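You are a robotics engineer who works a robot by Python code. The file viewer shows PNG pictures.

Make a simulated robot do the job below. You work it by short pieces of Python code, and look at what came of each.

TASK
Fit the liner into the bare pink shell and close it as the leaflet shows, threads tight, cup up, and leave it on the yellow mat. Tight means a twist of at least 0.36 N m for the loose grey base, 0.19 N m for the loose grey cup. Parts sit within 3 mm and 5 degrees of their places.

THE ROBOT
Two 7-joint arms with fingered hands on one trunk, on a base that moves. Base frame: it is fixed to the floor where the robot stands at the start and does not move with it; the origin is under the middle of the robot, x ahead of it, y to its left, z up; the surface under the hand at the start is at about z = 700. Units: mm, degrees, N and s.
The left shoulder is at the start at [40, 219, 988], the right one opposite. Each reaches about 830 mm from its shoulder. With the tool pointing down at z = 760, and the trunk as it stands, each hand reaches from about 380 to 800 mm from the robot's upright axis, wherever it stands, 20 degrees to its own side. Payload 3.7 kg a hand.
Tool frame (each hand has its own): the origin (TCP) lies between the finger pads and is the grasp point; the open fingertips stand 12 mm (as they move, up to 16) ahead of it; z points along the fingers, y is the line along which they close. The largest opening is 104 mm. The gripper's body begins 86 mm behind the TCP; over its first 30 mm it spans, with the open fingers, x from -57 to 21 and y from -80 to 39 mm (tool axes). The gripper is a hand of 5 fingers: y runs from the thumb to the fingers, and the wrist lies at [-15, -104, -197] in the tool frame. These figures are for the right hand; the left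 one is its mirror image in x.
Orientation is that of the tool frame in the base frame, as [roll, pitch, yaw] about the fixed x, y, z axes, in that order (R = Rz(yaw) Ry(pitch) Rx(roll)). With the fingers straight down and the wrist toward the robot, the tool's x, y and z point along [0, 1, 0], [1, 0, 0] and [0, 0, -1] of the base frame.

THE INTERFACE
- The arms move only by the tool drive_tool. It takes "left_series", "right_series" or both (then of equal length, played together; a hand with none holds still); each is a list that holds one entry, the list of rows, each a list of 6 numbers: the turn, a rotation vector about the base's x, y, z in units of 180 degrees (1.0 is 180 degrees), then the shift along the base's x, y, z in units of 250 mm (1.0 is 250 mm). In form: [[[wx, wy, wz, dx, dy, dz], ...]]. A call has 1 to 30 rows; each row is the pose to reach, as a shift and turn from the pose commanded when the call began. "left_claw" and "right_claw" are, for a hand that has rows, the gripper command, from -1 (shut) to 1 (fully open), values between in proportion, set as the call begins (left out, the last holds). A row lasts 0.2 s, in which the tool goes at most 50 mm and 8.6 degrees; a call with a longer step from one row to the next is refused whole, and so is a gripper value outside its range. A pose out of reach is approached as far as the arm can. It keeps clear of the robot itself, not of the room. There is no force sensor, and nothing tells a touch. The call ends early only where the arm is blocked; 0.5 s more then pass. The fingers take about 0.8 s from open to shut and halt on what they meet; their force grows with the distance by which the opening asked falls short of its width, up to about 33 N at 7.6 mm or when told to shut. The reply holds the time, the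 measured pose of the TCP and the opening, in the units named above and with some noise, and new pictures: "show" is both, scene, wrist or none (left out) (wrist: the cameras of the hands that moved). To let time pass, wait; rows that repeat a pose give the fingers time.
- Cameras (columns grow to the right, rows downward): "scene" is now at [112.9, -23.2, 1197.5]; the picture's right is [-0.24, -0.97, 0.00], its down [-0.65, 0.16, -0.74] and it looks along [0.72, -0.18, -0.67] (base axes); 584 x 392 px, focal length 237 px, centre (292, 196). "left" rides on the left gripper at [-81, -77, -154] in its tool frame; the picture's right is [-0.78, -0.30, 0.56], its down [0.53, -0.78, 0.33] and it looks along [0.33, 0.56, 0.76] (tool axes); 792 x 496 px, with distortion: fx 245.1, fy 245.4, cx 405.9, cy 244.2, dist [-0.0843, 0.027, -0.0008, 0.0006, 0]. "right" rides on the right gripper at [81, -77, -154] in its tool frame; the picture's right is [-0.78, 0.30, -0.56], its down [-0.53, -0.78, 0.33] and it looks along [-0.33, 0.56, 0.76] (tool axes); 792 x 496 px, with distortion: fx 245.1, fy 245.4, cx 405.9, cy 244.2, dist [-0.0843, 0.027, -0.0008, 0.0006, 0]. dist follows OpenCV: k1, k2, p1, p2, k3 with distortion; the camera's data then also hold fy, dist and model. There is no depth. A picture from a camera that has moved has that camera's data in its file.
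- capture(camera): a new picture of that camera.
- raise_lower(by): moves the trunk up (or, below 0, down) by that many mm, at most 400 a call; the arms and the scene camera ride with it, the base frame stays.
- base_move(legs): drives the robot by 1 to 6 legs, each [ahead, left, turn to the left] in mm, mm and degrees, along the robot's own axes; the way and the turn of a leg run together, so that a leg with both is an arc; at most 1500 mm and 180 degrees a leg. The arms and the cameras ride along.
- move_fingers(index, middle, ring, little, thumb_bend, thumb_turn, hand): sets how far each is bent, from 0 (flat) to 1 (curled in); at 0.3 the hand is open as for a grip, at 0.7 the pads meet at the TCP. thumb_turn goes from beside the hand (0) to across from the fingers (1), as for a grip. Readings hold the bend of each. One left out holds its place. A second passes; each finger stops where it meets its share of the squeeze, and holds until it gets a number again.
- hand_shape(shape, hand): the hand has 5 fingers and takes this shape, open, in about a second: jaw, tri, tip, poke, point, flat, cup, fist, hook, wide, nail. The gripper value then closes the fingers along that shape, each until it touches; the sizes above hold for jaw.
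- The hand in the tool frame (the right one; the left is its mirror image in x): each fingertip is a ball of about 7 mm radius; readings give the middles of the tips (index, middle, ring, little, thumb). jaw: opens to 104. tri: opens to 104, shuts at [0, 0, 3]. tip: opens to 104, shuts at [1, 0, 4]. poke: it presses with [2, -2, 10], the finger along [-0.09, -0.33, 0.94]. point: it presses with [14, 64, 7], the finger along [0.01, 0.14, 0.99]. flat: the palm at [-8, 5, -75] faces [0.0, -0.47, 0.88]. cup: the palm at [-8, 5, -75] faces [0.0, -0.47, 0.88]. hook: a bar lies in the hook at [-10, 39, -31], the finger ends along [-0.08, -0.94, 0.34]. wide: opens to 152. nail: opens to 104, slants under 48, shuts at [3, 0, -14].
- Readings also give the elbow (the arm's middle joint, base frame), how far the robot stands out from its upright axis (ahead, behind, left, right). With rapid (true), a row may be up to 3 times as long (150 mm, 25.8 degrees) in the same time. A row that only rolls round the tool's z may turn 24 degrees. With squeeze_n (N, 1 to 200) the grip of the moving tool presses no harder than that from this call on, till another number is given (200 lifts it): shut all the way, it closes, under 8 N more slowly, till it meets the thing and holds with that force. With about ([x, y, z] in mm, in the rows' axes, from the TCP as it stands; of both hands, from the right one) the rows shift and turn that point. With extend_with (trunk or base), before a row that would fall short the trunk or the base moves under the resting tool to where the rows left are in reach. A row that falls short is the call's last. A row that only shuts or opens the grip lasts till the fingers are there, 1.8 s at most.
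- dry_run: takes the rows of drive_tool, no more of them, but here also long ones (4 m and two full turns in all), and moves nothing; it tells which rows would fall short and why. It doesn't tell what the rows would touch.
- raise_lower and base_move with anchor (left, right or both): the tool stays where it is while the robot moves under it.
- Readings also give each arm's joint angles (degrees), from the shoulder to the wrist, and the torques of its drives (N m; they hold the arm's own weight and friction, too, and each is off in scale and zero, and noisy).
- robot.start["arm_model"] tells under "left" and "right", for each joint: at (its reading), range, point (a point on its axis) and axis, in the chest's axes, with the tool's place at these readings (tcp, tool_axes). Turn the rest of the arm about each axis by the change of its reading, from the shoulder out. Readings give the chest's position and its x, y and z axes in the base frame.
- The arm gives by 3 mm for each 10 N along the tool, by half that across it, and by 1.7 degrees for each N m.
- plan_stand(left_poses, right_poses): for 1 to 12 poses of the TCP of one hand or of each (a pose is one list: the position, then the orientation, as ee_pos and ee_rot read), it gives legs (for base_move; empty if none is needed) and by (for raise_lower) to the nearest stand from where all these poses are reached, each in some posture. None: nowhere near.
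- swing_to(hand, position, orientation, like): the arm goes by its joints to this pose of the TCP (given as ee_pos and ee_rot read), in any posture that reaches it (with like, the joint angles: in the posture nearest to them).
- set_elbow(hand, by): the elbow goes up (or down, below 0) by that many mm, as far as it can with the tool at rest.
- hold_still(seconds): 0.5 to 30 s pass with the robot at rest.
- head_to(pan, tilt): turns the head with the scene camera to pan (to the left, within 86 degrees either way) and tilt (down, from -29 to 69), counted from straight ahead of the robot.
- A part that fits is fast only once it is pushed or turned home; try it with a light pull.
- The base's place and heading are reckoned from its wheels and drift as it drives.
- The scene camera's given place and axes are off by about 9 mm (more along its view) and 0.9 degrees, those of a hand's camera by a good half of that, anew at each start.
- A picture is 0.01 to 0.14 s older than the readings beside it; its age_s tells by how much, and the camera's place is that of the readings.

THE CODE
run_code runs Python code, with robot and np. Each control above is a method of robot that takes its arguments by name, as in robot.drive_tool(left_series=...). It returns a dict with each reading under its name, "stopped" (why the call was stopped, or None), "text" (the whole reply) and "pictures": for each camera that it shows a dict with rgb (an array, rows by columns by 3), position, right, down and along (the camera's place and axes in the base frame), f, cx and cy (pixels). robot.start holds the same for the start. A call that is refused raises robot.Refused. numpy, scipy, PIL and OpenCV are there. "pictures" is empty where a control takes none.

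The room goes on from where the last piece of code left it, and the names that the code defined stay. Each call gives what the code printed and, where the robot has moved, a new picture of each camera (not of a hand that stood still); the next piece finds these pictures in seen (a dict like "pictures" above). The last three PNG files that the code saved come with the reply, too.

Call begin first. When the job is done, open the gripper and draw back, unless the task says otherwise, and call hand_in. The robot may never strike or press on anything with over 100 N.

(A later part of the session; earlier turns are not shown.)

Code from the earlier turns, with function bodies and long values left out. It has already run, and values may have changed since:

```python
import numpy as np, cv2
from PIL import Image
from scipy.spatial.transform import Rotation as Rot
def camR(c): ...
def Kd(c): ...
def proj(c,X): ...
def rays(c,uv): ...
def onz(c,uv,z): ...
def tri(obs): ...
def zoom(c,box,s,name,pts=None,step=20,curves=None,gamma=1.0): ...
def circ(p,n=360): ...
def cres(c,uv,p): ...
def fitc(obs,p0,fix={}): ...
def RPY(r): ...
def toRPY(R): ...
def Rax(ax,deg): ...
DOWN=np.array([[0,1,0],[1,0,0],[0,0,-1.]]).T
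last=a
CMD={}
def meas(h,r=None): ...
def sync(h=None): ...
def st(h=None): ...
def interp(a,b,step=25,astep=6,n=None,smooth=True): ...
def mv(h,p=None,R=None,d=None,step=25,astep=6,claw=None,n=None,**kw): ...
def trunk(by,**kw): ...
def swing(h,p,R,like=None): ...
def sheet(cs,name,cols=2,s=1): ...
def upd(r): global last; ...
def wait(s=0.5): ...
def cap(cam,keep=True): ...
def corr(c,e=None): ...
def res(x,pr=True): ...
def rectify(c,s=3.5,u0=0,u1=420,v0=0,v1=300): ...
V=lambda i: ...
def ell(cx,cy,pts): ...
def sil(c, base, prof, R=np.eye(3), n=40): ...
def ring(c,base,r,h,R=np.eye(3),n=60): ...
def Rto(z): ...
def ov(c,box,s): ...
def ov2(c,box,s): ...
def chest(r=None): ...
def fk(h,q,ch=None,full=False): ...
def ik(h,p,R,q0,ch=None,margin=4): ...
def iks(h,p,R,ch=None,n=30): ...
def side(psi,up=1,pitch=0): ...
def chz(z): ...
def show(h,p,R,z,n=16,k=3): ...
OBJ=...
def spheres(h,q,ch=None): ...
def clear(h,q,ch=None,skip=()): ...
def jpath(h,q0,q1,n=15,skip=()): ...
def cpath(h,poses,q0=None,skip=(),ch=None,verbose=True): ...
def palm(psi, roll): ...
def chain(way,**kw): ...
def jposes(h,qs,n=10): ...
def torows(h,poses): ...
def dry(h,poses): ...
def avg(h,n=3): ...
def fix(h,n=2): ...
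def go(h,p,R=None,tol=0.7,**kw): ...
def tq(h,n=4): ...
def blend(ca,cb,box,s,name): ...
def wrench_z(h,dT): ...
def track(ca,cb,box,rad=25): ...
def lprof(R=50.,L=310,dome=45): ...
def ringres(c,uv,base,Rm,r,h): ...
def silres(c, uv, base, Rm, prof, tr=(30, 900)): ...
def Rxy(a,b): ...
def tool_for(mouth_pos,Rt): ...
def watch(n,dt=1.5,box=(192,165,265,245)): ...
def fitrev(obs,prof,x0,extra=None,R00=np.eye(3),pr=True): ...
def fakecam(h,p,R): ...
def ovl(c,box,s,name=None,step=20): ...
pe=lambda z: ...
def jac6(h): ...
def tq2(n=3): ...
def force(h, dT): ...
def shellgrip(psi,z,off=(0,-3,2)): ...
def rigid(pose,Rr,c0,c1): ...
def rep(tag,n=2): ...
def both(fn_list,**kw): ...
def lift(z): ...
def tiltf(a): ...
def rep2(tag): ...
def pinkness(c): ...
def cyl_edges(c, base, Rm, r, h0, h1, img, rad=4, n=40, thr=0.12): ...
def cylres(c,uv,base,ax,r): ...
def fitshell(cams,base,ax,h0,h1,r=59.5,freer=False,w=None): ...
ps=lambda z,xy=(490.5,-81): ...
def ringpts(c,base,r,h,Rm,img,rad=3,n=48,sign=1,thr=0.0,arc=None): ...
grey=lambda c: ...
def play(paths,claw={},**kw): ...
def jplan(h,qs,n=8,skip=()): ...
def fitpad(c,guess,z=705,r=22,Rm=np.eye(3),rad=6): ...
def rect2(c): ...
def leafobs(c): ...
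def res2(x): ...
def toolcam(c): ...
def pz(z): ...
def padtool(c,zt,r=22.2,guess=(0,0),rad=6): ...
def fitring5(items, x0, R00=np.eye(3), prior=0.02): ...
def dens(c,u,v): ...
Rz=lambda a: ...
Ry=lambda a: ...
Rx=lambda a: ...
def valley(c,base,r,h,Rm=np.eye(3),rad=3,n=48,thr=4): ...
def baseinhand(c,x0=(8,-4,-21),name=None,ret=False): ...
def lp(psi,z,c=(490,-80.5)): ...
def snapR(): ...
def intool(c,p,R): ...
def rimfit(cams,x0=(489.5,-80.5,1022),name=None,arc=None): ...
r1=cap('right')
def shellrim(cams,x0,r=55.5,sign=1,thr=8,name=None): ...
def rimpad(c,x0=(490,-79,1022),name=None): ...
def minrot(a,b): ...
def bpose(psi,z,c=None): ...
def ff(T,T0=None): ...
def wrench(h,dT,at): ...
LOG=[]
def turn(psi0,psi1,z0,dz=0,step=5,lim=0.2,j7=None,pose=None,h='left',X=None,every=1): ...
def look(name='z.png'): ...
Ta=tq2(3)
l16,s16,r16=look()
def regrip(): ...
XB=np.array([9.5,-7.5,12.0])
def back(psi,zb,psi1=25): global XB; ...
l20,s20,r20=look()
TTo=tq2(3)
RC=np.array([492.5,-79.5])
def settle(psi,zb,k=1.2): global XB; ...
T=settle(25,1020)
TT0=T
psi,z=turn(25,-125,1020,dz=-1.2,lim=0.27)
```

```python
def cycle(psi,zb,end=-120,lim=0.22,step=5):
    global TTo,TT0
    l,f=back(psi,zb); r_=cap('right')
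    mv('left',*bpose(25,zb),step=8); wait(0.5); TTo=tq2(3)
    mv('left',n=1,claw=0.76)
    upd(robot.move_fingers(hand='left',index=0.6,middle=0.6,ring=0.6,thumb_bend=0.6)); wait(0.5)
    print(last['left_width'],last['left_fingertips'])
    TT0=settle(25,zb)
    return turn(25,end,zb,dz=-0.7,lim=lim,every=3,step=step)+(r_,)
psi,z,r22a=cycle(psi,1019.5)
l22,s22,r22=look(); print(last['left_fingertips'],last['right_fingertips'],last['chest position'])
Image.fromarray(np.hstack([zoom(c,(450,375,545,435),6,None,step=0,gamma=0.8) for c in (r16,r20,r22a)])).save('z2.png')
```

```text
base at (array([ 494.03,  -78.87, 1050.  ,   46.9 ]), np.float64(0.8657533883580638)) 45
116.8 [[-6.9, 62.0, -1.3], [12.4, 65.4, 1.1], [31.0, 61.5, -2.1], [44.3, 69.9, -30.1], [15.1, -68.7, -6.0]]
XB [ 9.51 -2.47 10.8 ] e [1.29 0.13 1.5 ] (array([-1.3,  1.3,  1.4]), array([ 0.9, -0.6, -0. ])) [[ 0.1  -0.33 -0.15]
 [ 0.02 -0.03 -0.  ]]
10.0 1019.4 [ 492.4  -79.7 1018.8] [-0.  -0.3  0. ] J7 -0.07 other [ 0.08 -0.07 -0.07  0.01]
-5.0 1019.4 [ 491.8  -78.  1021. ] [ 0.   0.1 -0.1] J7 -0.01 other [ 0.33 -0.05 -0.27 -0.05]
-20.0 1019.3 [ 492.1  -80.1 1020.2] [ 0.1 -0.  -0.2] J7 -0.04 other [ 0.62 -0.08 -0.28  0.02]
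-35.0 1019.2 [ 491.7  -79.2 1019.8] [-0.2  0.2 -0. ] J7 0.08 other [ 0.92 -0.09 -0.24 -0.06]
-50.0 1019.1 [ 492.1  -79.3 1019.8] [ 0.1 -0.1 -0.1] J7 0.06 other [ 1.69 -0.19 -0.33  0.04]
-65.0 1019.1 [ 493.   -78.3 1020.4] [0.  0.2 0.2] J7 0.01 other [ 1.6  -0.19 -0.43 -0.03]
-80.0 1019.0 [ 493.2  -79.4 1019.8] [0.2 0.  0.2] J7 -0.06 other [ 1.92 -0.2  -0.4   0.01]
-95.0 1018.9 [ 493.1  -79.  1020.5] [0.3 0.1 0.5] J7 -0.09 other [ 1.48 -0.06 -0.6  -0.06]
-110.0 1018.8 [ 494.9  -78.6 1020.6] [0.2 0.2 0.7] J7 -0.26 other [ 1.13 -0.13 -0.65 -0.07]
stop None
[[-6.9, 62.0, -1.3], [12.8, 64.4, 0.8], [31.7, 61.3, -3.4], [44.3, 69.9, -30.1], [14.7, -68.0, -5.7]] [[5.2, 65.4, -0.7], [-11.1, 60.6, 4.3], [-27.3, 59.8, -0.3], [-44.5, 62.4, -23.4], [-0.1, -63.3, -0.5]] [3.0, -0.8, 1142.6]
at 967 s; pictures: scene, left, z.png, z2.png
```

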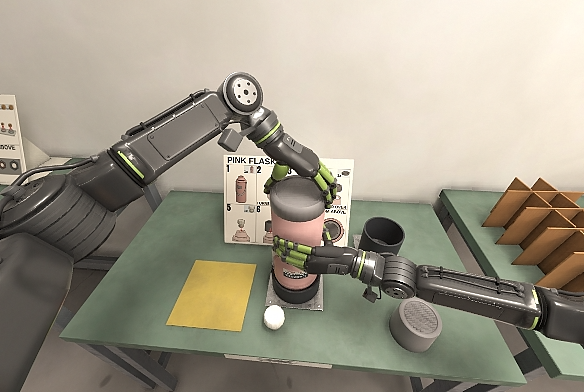

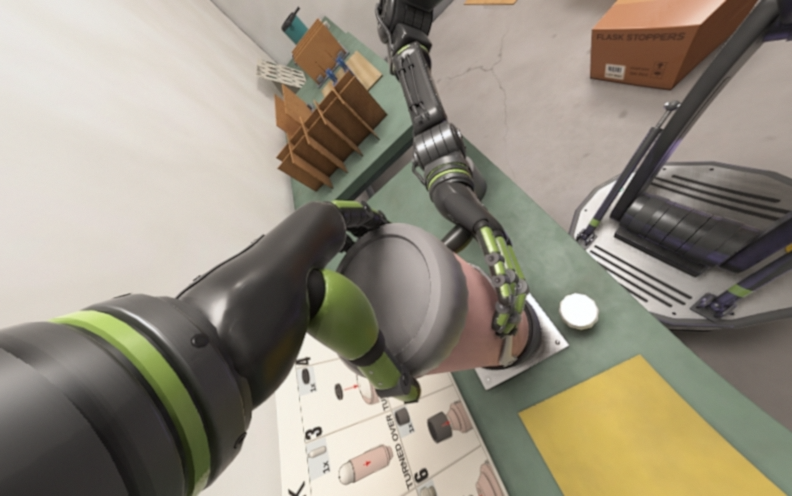

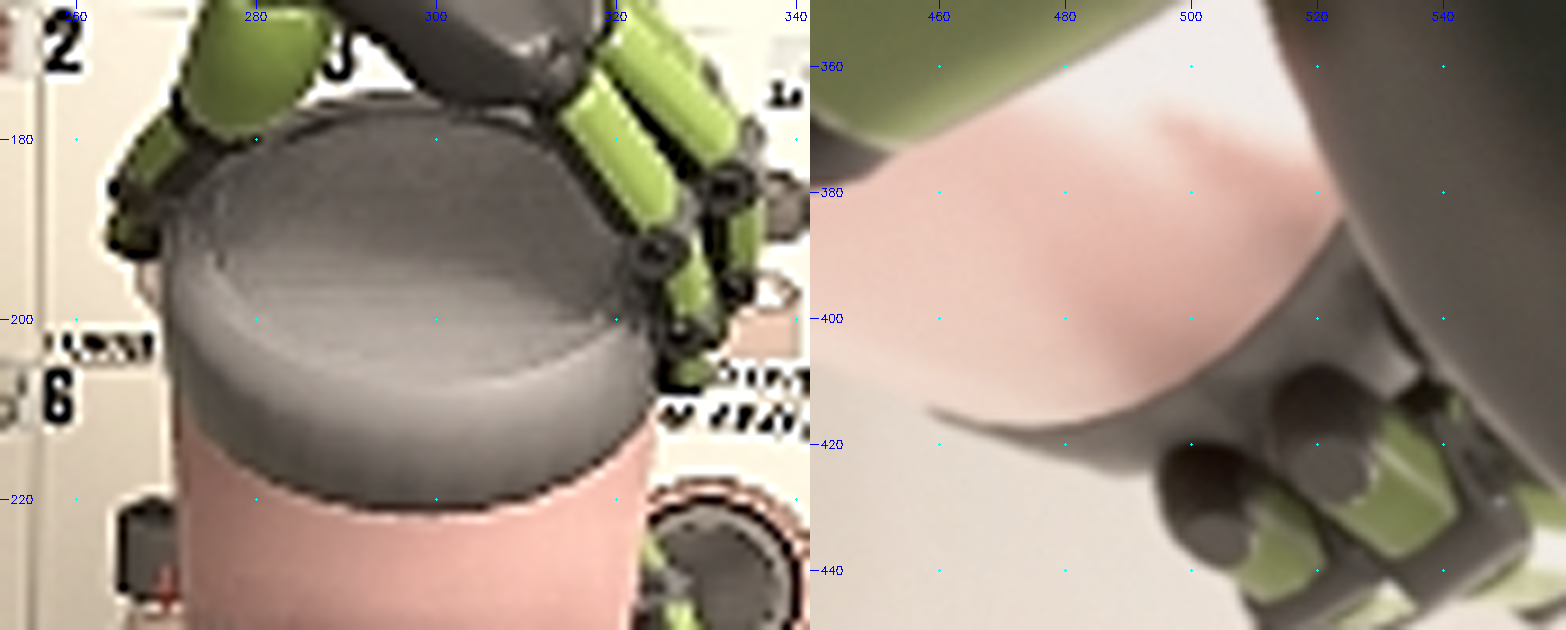

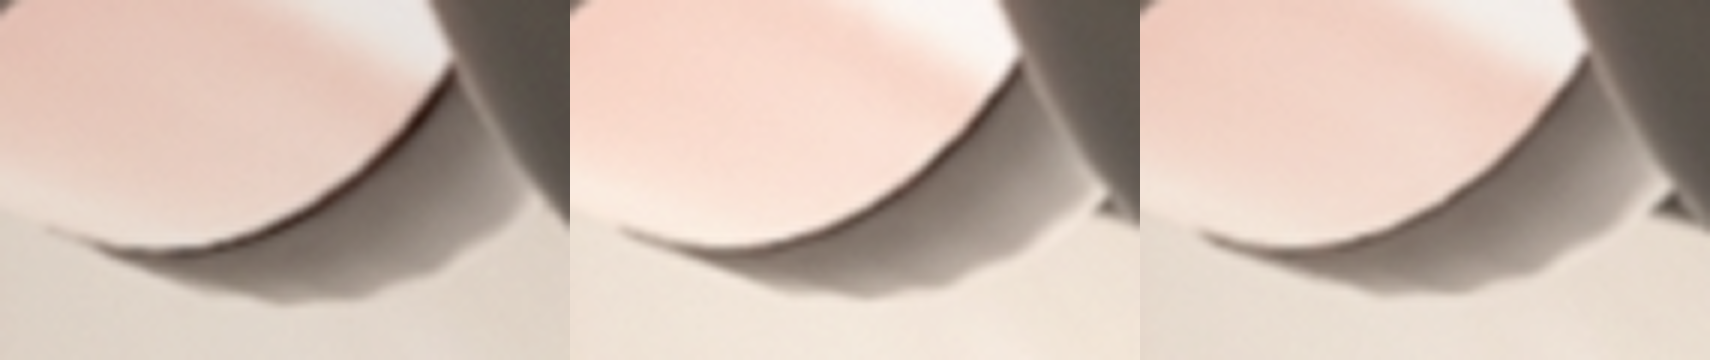

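```python
for L in LOG[-8:]: print(L[0],np.round(L[3],1),np.round(L[4][0][4:],2),np.round(L[4][1][4:],2))
def state(tg,h='left',n=3):
    T=[];E=[];Er=[]
    for i in range(n):
        wait(0.5); T.append([last['left_joint torques'],last['right_joint torques']])
        E.append(np.degrees(Rot.from_matrix(meas('left')[1]@CMD['left'][1].T).as_rotvec())); Er.append(np.degrees(Rot.from_matrix(meas('right')[1]@CMD['right'][1].T).as_rotvec()))
    return np.mean(T,0),np.mean(E,0),np.mean(Er,0)
rr0=cap('right')
for k in range(5):
    if k: psi-=2; mv('left',*bpose(psi,z),n=1)
    T,E,Er=state(None); rr_=cap('right')
    print(psi,'J7',round(T[0][6]-TTo[0][6],2),'errL',np.round(E,2),'errR',np.round(Er,2),'right W',[np.round(v,2) for v in wrench('right',T[1]-TTo[1],[*RC,930])],np.round(track(rr0,rr_,(280,135,370,205),10),2))
    if T[0][6]-TTo[0][6]<-0.8: break
print(last['left_fingertips'],last['right_fingertips'])
```

```text
-75.0 [0.2 0.1 0.1] [ 0.06  2.02 -0.21] [0.2  0.47 0.26]
-80.0 [0.2 0.  0.2] [ 0.24  1.87 -0.23] [0.11 0.93 0.19]
-85.0 [ 0.3 -0.1  0.3] [ 0.51  1.96 -0.25] [0.21 0.73 0.07]
-90.0 [0.1 0.3 0.6] [ 0.82  1.96 -0.19] [0.27 0.83 0.16]
-95.0 [0.3 0.1 0.5] [ 0.84  1.64 -0.26] [0.25 0.73 0.12]
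-100.0 [ 0.3 -0.1  0.6] [ 0.95  1.85 -0.29] [0.16 0.77 0.06]
-105.0 [0.2 0.  0.5] [ 1.17  1.59 -0.28] [0.12 0.87 0.13]
-110.0 [0.2 0.2 0.7] [ 1.57  1.41 -0.43] [0.18 0.68 0.11]
-110.0 J7 -0.36 errL [0.26 0.12 0.6 ] errR [-0.23 -0.4  -1.  ] right W [array([ 2.95,  6.63, -2.1 ]), array([-0.22, -0.03, -0.19])] [ 0.13 -0.08  1.  ]
-112.0 J7 -0.4 errL [ 0.32 -0.02  1.  ] errR [-0.23 -0.4  -1.  ] right W [array([ 1.7 ,  6.35, -1.57]), array([-0.34,  0.07, -0.59])] [ 0.17 -0.09  1.  ]
-114.0 J7 -0.42 errL [0.04 0.09 1.1 ] errR [-0.23 -0.4  -1.  ] right W [array([ 2.17,  4.47, -2.  ]), array([-0.17, -0.05, -0.04])] [0.12 0.03 1.  ]
-116.0 J7 -0.37 errL [0.22 0.   0.9 ] errR [-0.23 -0.4  -1.  ] right W [array([ 2.68,  2.99, -1.23]), array([-0.29,  0.06,  0.16])] [0.07 0.04 1.  ]
-118.0 J7 -0.45 errL [ 0.22 -0.    1.1 ] errR [-0.19 -0.28 -1.  ] right W [array([ 2.97,  3.35, -1.82]), array([-0.15, -0.08,  0.03])] [0.02 0.06 1.  ]
[[-5.7, 61.6, -1.5], [12.8, 64.4, 0.8], [32.1, 59.9, -2.9], [44.3, 69.9, -30.1], [14.4, -68.3, -4.6]] [[5.2, 65.4, -0.7], [-11.1, 60.6, 4.3], [-27.3, 59.8, -0.3], [-44.5, 62.4, -23.4], [-0.1, -63.3, -0.5]]
at 976 s; pictures: scene, left
```

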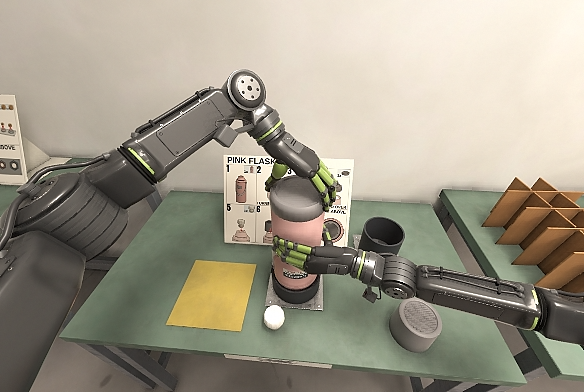

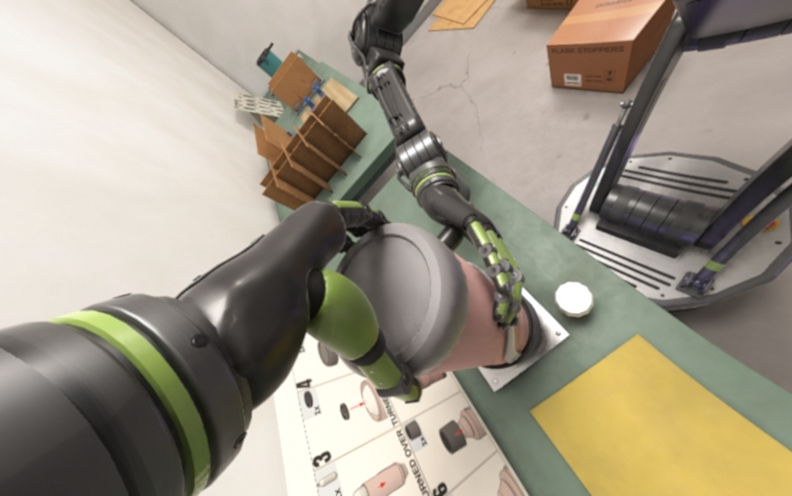

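```python
LS=[cap('left')]; RS=[cap('right')]
for k in range(4):
    psi-=3; mv('left',*bpose(psi,z),n=1)
    T,E,Er=state(None); LS.append(cap('left')); RS.append(cap('right'))
    print(psi,'J7',round(T[0][6]-TTo[0][6],2),'errL',np.round(E,2),'errR',np.round(Er,2),np.round(T[1]-TTo[1],2),np.round(track(rr0,RS[-1],(280,135,370,205),10),2))
    if T[0][6]-TTo[0][6]<-0.8: break
print(last['left_fingertips'],last['right_fingertips'],last['left_joint angles'])
Image.fromarray(np.hstack([zoom(c,(425,240,480,375),6,None,step=0,gamma=0.8) for c in LS])).save('z.png')
Image.fromarray(np.vstack([zoom(c,(445,400,545,435),8,None,step=0,gamma=0.8) for c in RS])).save('z2.png')
```

```text
-121.0 J7 -0.49 errL [ 0.04 -0.14  1.3 ] errR [-0.23 -0.18 -1.  ] [-0.31 -0.65 -0.4  -0.28 -0.13 -0.41 -0.01] [-0.01  0.08  1.  ]
-124.0 J7 -0.5 errL [ 0.06 -0.28  1.7 ] errR [-0.26 -0.2  -1.3 ] [-0.11 -0.69 -0.08 -0.46 -0.11 -0.46 -0.02] [-0.05  0.11  1.  ]
-127.0 J7 -0.57 errL [ 0.32 -0.24  1.7 ] errR [-0.18 -0.15 -1.3 ] [-0.17 -1.19 -0.22 -0.48 -0.09 -0.55 -0.04] [-0.13  0.12  1.  ]
-130.0 J7 -0.59 errL [-0.03 -0.36  1.7 ] errR [-0.24 -0.18 -1.37] [-0.16 -0.98 -0.06 -0.69 -0.13 -0.54 -0.06] [-0.33  0.38  0.99]
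[[-5.7, 61.6, -1.5], [12.9, 63.5, 1.7], [32.7, 60.6, -1.5], [43.9, 69.0, -29.3], [13.1, -68.1, -4.9]] [[5.2, 65.4, -0.7], [-11.1, 60.6, 4.3], [-27.3, 59.8, -0.3], [-44.5, 62.4, -23.4], [-0.1, -63.3, -0.5]] [91.4, -0.5, -70.9, 49.9, 114.7, -95.9, -72.8]
at 984 s; pictures: scene, left, z.png, z2.png
```

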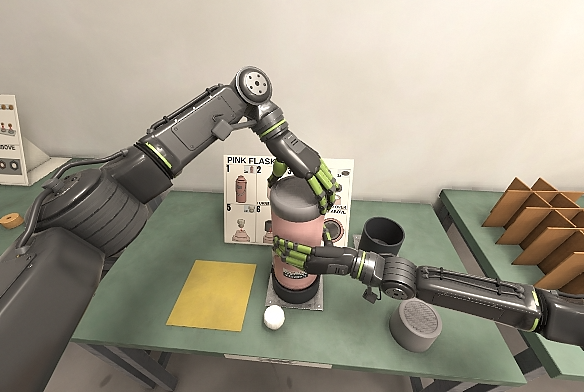

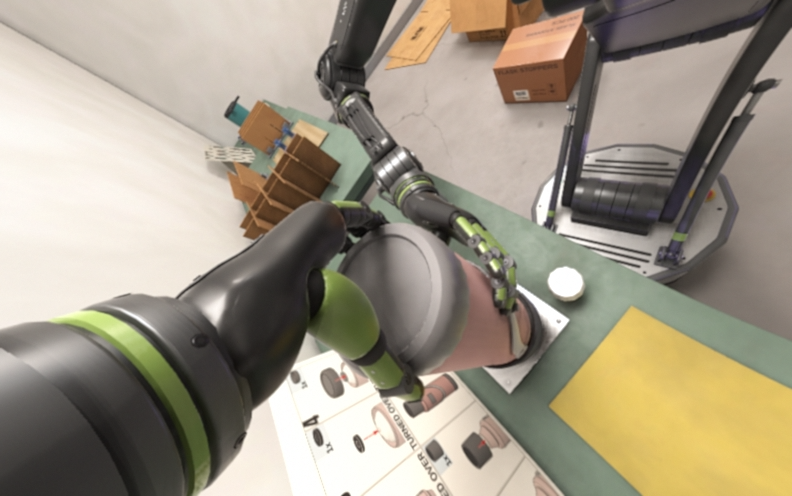

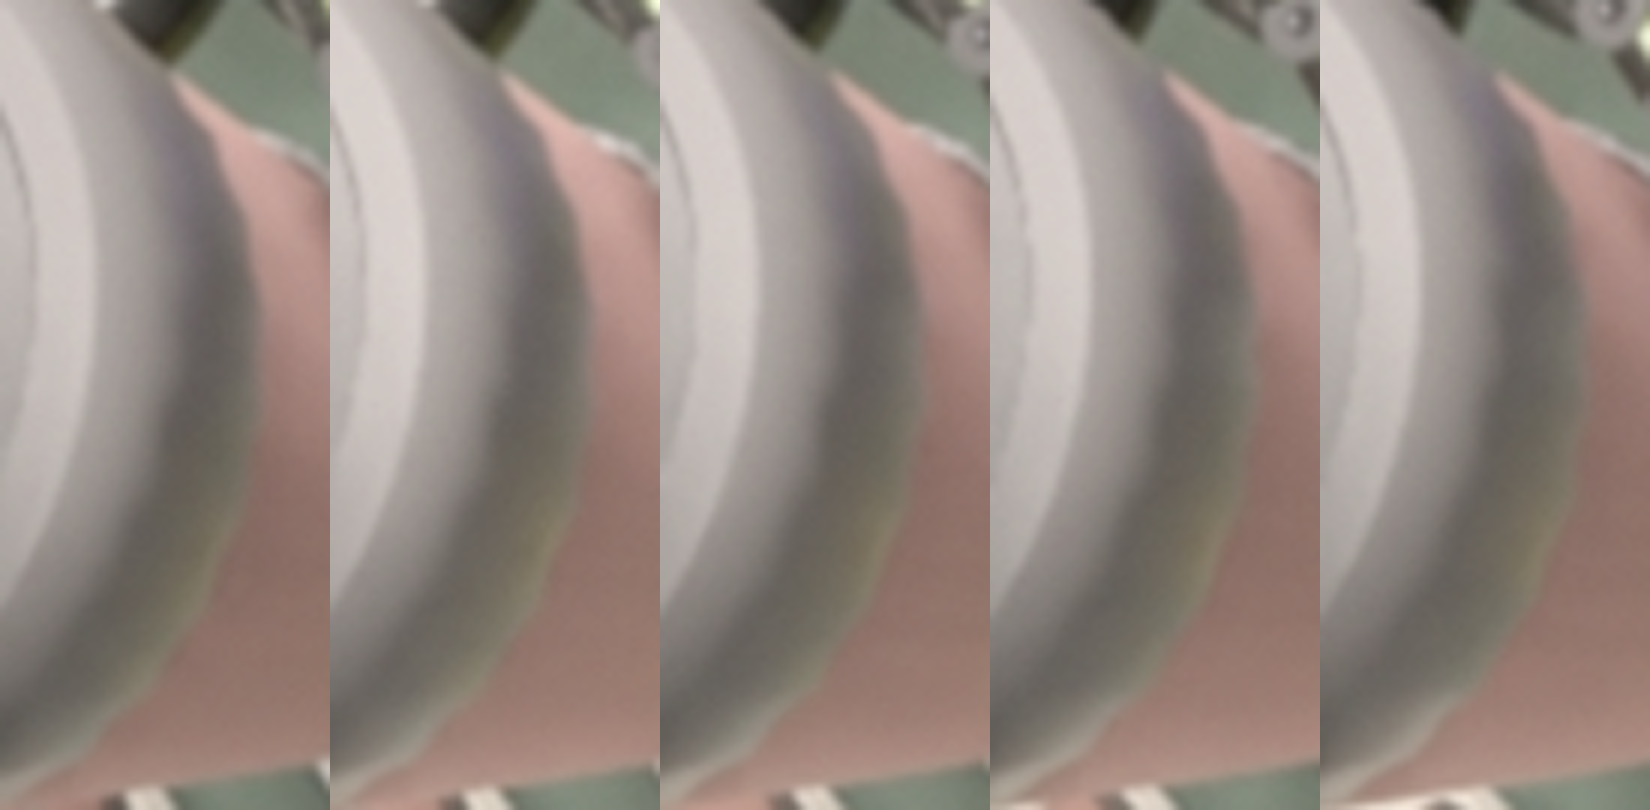

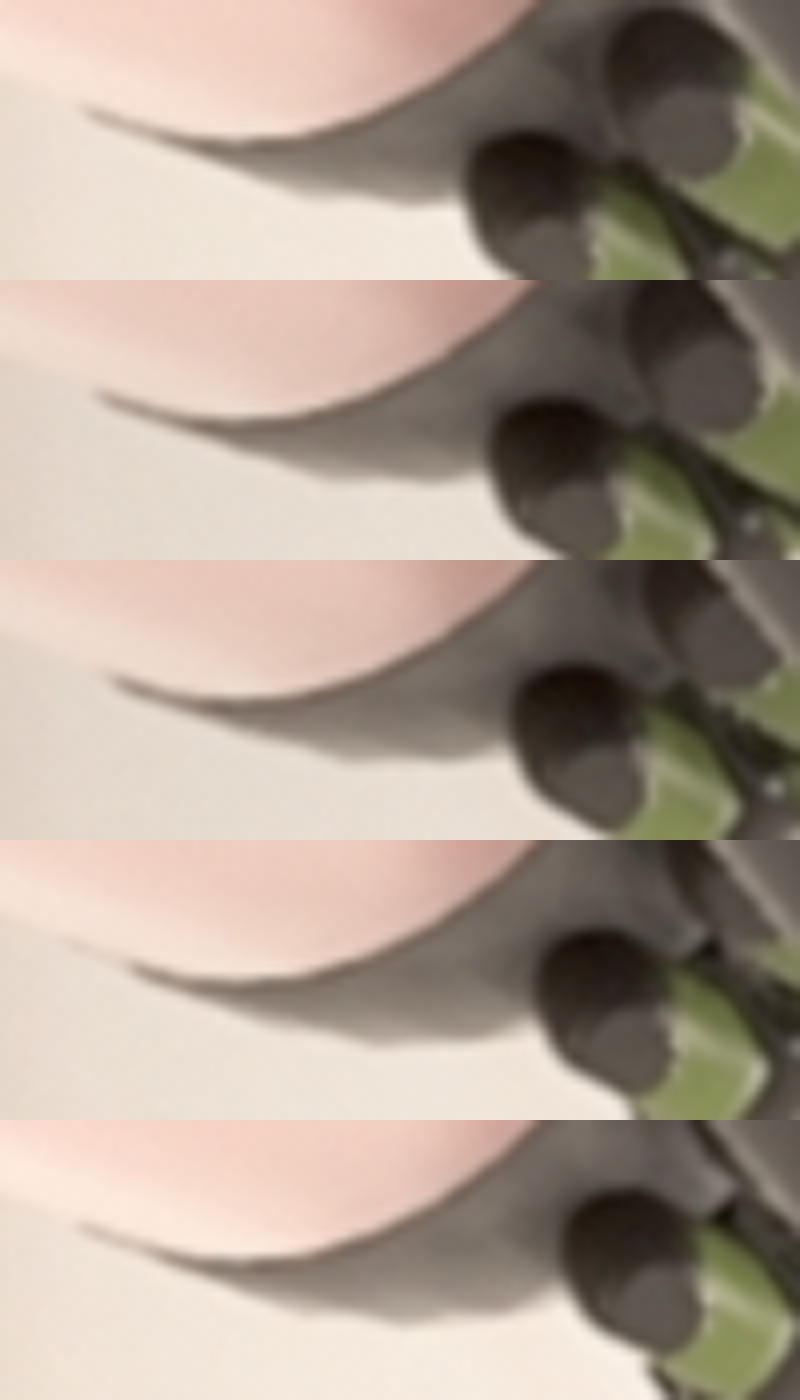

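```python
for k in range(3):
    psi+=1; mv('left',*bpose(psi,z),n=1); T,E,Er=state(None,n=2)
    print(psi,'J7',round(T[0][6]-TTo[0][6],2),'errL',np.round(E,2),'errR',np.round(Er,2),np.round(T[1]-TTo[1],2))
l,f=back(psi,1018.5,psi1=-30); T,E,Er=state(None); print('free','J7',round(T[0][6],2),'errL',np.round(E,2),'errR',np.round(Er,2),np.round(T[1]-TTo[1],2))
l23,s23,r23=look(); print(last['right_fingertips'])
Image.fromarray(np.hstack([zoom(c,(450,375,545,435),6,None,step=0,gamma=0.8) for c in (r20,r22a,r23)])).save('z2.png')
```

```text
-129.0 J7 -0.46 errL [ 0.13 -0.23  1.1 ] errR [-0.26 -0.2  -1.3 ] [-0.03 -1.2  -0.36 -0.44 -0.14 -0.49 -0.07]
-128.0 J7 -0.31 errL [ 0.18 -0.26  0.9 ] errR [-0.33 -0.33 -1.  ] [-0.1  -1.51 -0.08 -0.22 -0.14 -0.49 -0.07]
-127.0 J7 -0.28 errL [ 0.04 -0.28  0.6 ] errR [-0.37 -0.24 -0.9 ] [-0.23 -1.76 -0.59 -0.29 -0.09 -0.47 -0.02]
base at (array([ 493.82,  -79.58, 1049.  ,   46.9 ]), np.float64(0.14068906695336325)) 44
free J7 -0.04 errL [ 0.19  0.12 -0.3 ] errR [-0.49 -0.27 -0.5 ] [ 0.41 -0.76  0.51  0.27 -0.02  0.06  0.02]
[[6.5, 64.9, -1.2], [-9.4, 61.0, 3.5], [-27.3, 59.8, -0.3], [-44.5, 62.4, -23.4], [-0.1, -63.3, -0.5]]
at 1000 s; pictures: scene, left, z.png, z2.png
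```

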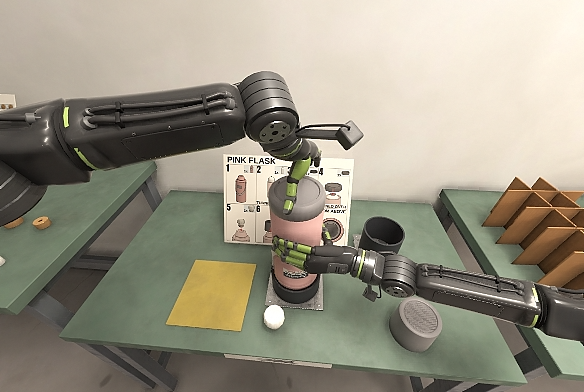

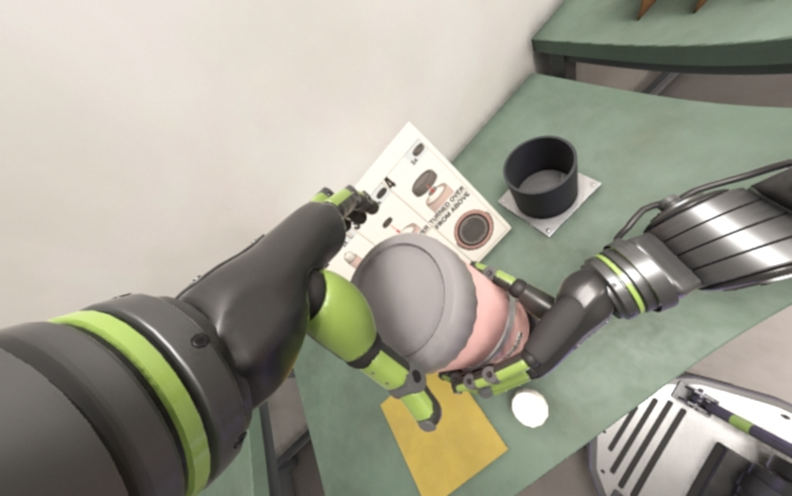

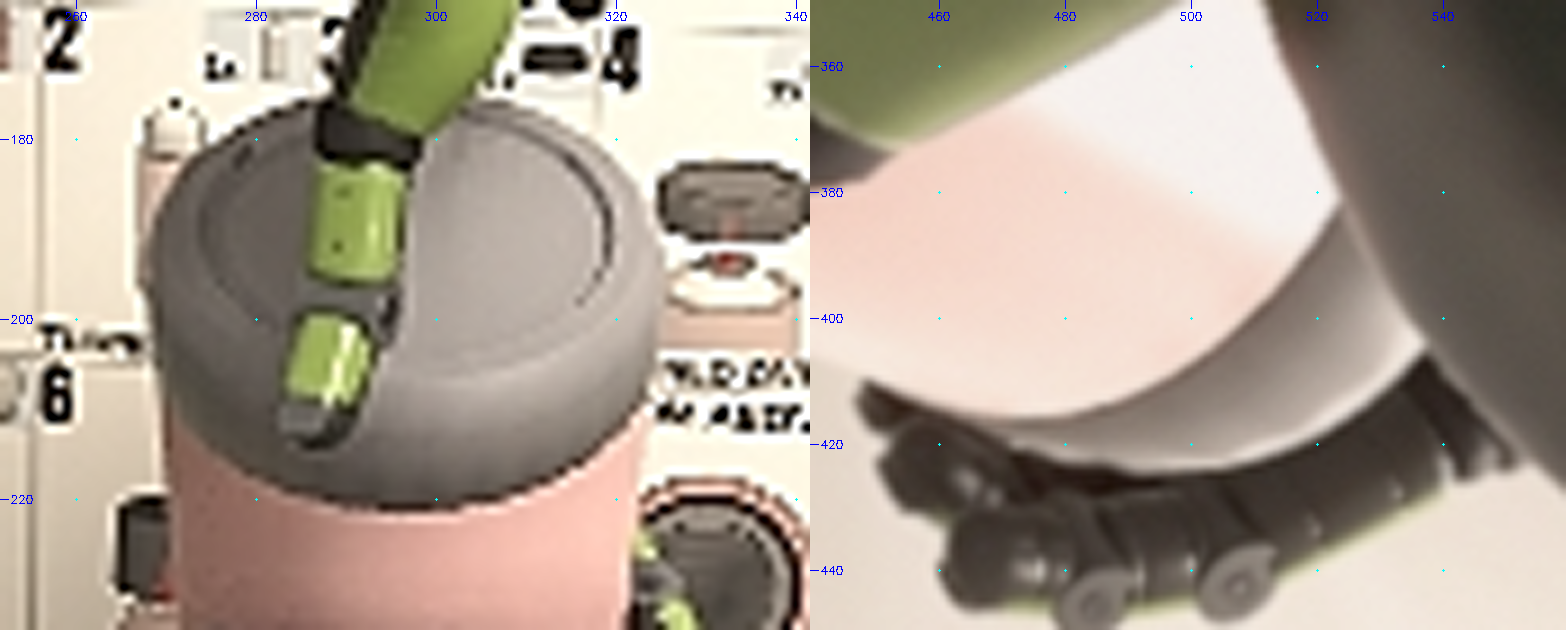

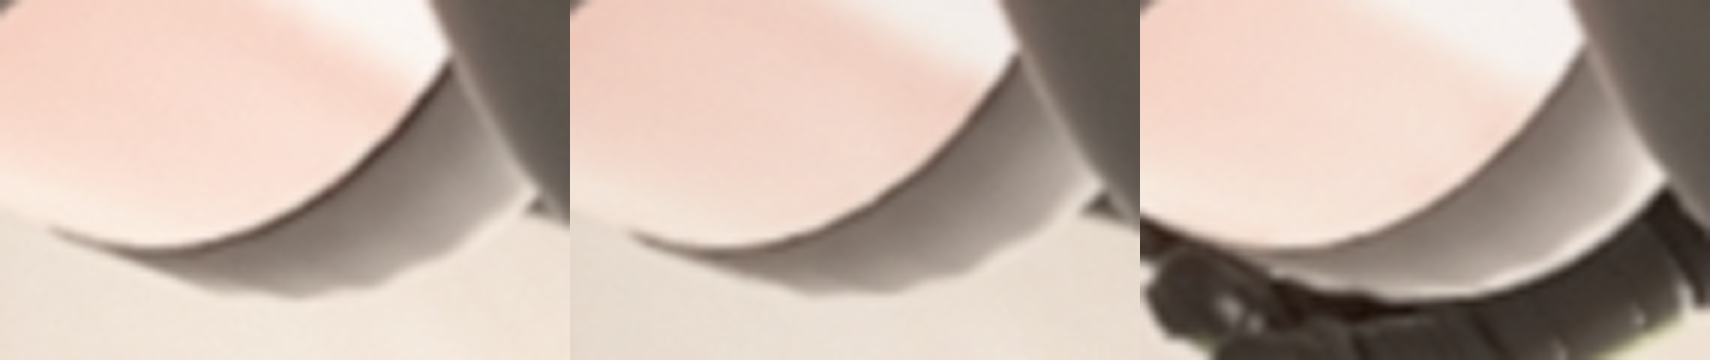

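```python
RC=np.array([493.3,-79.5]); zb=1018.5
play({'left':[bpose(p_,zb+25) for p_ in np.linspace(-30,15,8)[1:]]}); go('left',*bpose(15,zb+25))
mv('left',*bpose(15,zb),step=8); wait(0.5); TTo,E0,Er0=state(None,n=4); print(E0,Er0)
mv('left',n=1,claw=0.76)
upd(robot.move_fingers(hand='left',index=0.6,middle=0.6,ring=0.6,thumb_bend=0.6)); wait(0.5)
print(last['left_width'],last['left_fingertips'])
TT0=settle(15,zb); psi=15; RS=[]
for k in range(11):
    if k: psi-=1; mv('left',*bpose(psi,zb),n=1)
    T,E,Er=state(None,n=4); RS.append(cap('right'))
    print(psi,'J7',round(T[0][6]-TTo[0][6],2),round(T[0][6]-TT0[0][6],2),'errL',np.round(E,2),'errR',np.round(Er,2),np.round(track(RS[0],RS[-1],(280,135,370,205),10),2))
    if T[0][6]-TT0[0][6]<-0.55: break
Image.fromarray(np.vstack([np.hstack([zoom(c,(465,405,545,432),8,None,step=0,gamma=0.8) for c in (RS+[RS[-1]])[k:k+2]]) for k in range(0,len(RS),2)])).save('z2.png')
```

```text
[ 0.02  0.32 -0.3 ] [-0.49 -0.27 -0.5 ]
117.5 [[-6.2, 64.0, -1.2], [12.9, 64.6, 1.3], [32.2, 61.7, -2.8], [44.1, 68.8, -27.8], [15.4, -67.2, -3.7]]
XB [ 9.44 -1.88  9.72] e [ 0.8  -0.17  0.6 ] (array([-2.2,  1.9, -0.5]), array([ 1.1, -1.6,  0.3])) [[ 0.45 -0.41 -0.31]
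 [ 0.04  0.05 -0.  ]]
15 J7 -0.27 0.03 errL [0.07 0.12 0.  ] errR [-0.45 -0.37 -0.7 ] [ 0. -0.  1.]
14 J7 -0.39 -0.09 errL [0.1  0.02 0.2 ] errR [-0.47 -0.37 -0.8 ] [ 0.1  -0.17  1.  ]
13 J7 -0.49 -0.18 errL [0.12 0.03 0.5 ] errR [-0.47 -0.37 -1.  ] [ 0.05 -0.17  1.  ]
12 J7 -0.56 -0.25 errL [ 0.22 -0.05  0.9 ] errR [-0.47 -0.37 -1.1 ] [ 0.08 -0.15  1.  ]
11 J7 -0.64 -0.33 errL [ 0.31 -0.04  1.  ] errR [-0.29 -0.32 -1.1 ] [ 0.06 -0.08  1.  ]
10 J7 -0.77 -0.46 errL [0.29 0.05 1.  ] errR [-0.4  -0.25 -1.1 ] [ 0.11 -0.07  0.99]
9 J7 -0.8 -0.5 errL [0.39 0.07 1.3 ] errR [-0.4  -0.25 -1.1 ] [ 0.03 -0.01  1.  ]
8 J7 -0.83 -0.52 errL [ 0.51 -0.02  1.5 ] errR [-0.4  -0.25 -1.1 ] [0.04 0.01 0.99]
7 J7 -0.82 -0.51 errL [0.59 0.08 1.5 ] errR [-0.4  -0.25 -1.2 ] [ 0.19 -0.08  0.99]
6 J7 -0.88 -0.57 errL [0.19 0.12 1.1 ] errR [-0.4  -0.25 -1.2 ] [ 0.09 -0.02  0.99]
at 1040 s; pictures: scene, left, z2.png
```

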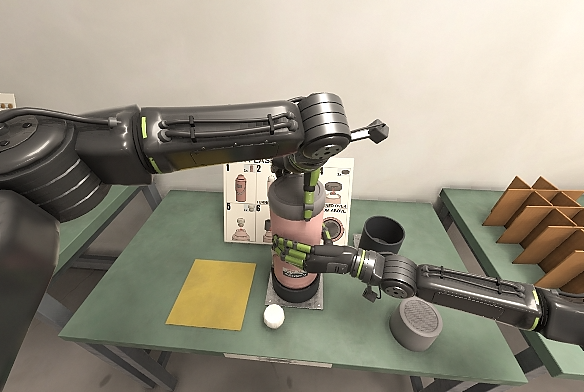

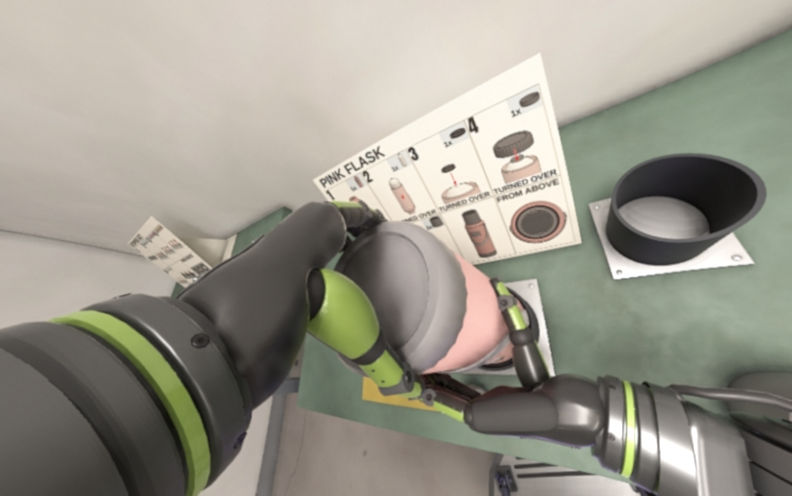

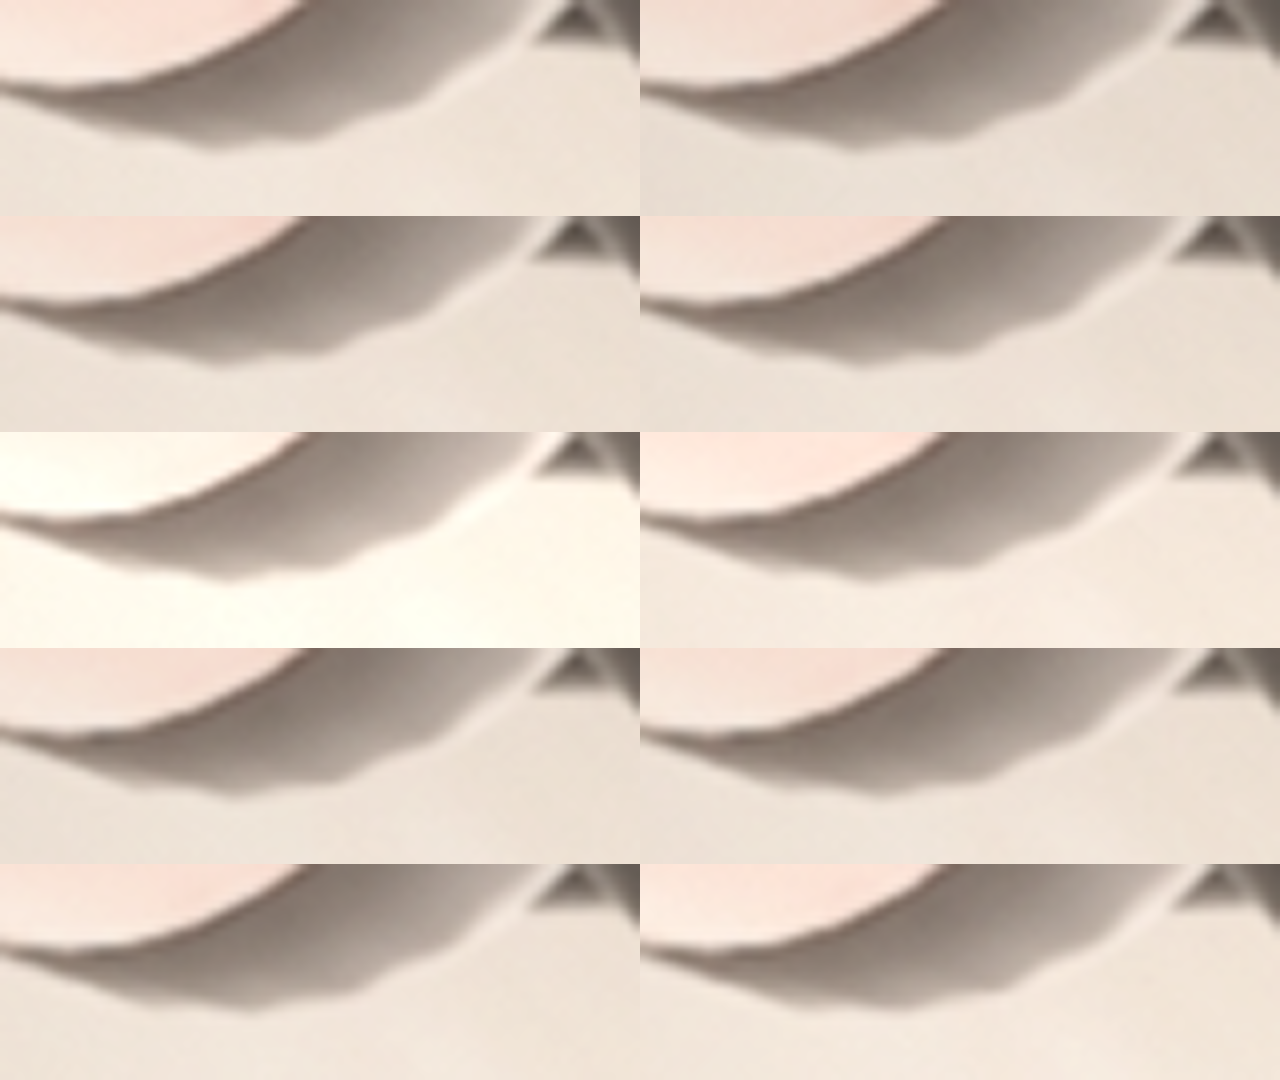

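```python
mv('left',*bpose(10,zb),n=3)
mv('left',n=1,claw=1.0); wait(0.5)
XB=np.array([9.0,-1.0,9.0]); fix('left',1)
play({'left':[bpose(10,zb+8),bpose(10,zb+22),bpose(10,zb+40),bpose(10,zb+60)]})
v=((480,190,1080),Rz(-62)@Ry(-35)@DOWN)
way=[CMD['left'],((490,60,1110),Rz(-25)@DOWN),v]; OBJ['shell']=(493,-79.5,62,700,1052)
cpath('left',chain(way)); play({'left':chain(way,step=20)}); wait(0.5); st()
l24=cap('left'); s24=cap('scene'); r24=cap('right'); print(last['right_fingertips'],last['chest position'])
c=corr(l24); u=proj(c,[493,-79.5,900])[0]; zoom(c,(u[0]-150,u[1]-150,u[0]+150,u[1]+150),3.5,'z.png')
```

```text
left end q [ 73.  72. -61. 107. 131. -42. -44.] margin (22, 6) ikerr 0.001 {'shell': (38, 'thumb')}
left pos [ 479.1  191.2 1081.5] rpy [144.8   0.3  27.9] w 151.9 err [-0.9  1.2  1.5] [-0.32  0.17 -0.1 ] 
   q [73.0, 71.7, -60.9, 107.4, 131.0, -42.3, -43.0] tq [9.36, 3.37, 6.88, 1.48, 0.51, 1.17, -0.09] bend [0.14, 0.16, 0.12, 0.0, 0.0, 1.0] elbow [151.5, 514.2, 1113.3]
right pos [481.1 -80.8 922.4] rpy [-13.3  89.1   8.1] w 112.2 err [-0.58  0.78  0.48] [-0.52 -0.28 -0.6 ] 
   q [40.7, 58.8, -72.1, 115.9, 49.6, 12.5, -83.7] tq [10.1, 5.31, 4.28, 3.27, 0.24, 1.24, 0.13] bend [0.27, 0.29, 0.3, 0.23, 0.35, 0.97] elbow [167.6, -481.3, 1007.1]
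[[4.7, 64.4, -1.5], [-9.4, 61.0, 3.5], [-27.3, 59.8, -0.3], [-44.5, 62.4, -23.4], [-0.3, -61.8, 0.7]] [1.5, 0.2, 1137.7]
at 1049 s; pictures: scene, left, z.png
```

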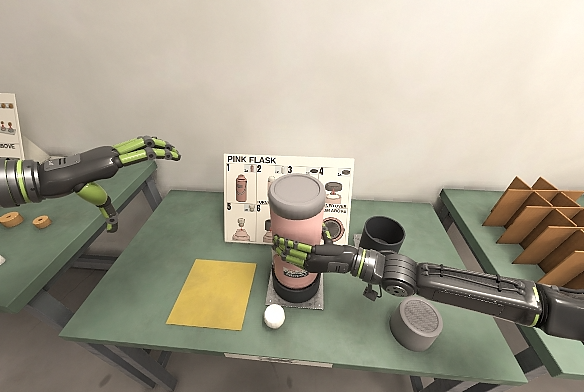

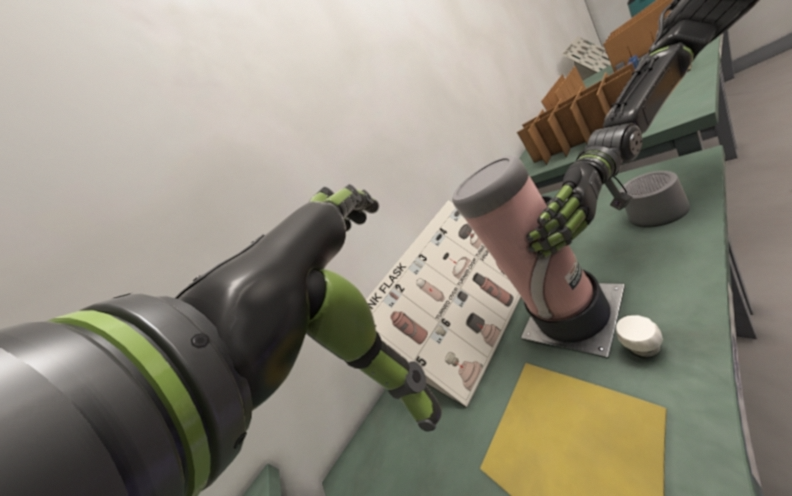

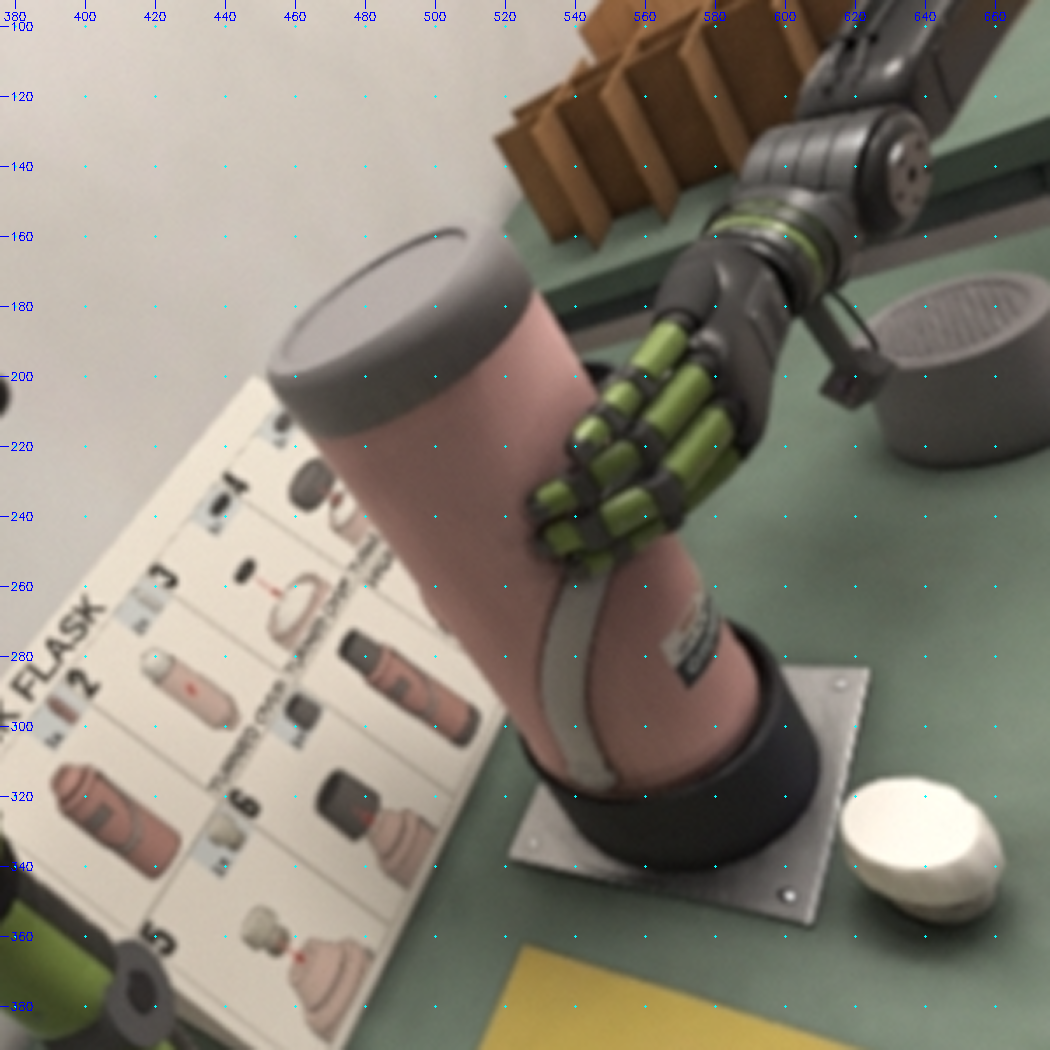

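```python
b_,a_,E=fitshell([corr(l24),corr(s24),corr(r24)],(493,-79.5,1017),(0,0,1),-230,-5,r=59.7)
c=corr(l24); a=valley(c,(493.5,-79.5,0),46.9,1049,thr=2.5,rad=3,n=90); print(fitc([(c,a)],[493.5,-79.5,1049,46.9],fix={3:46.9}),len(a))
# stopper: overlay a guess on three views
def stview(cams,p,prof,name,s=7,w=55):
    ims=[]
    for c in cams:
        c=corr(c); u=proj(c,[p[0],p[1],730])[0]
        im=zoom(c,(u[0]-w,u[1]-w,u[0]+w,u[1]+w),s,None,curves=[ring(c,(p[0],p[1],0),r_,h_,n=40) for r_,h_ in prof],step=10,gamma=1.3)
        o=np.zeros((2*w*s,2*w*s,3),np.uint8); o[:min(im.shape[0],2*w*s),:min(im.shape[1],2*w*s)]=im[:2*w*s,:2*w*s]; ims.append(o)
    Image.fromarray(np.hstack(ims)).save(name)
print(tri([(corr(r1),(276,106)),(corr(l24),(634,330)),(corr(l23),(531,408))]))
stview([r1,l24],(378,-10),[(26,760),(26,735),(20,702)],'z.png')
```

```text
shell fit [ 493.87  -78.19 1017.  ] [-0. -0.  1.] r 59.7 [('left', 60, 0.59), ('scene', 40, 0.78), ('right', 39, 0.42)]
(array([ 497.94,  -84.32, 1047.52,   46.9 ]), np.float64(0.1200370535574439)) 50
(array([383.68,  -3.68, 750.41]), [array([-2.8, -3.3]), array([ 1. , -2.7]), array([-3.5,  0.5])])
at 1049 s; pictures: z.png
```

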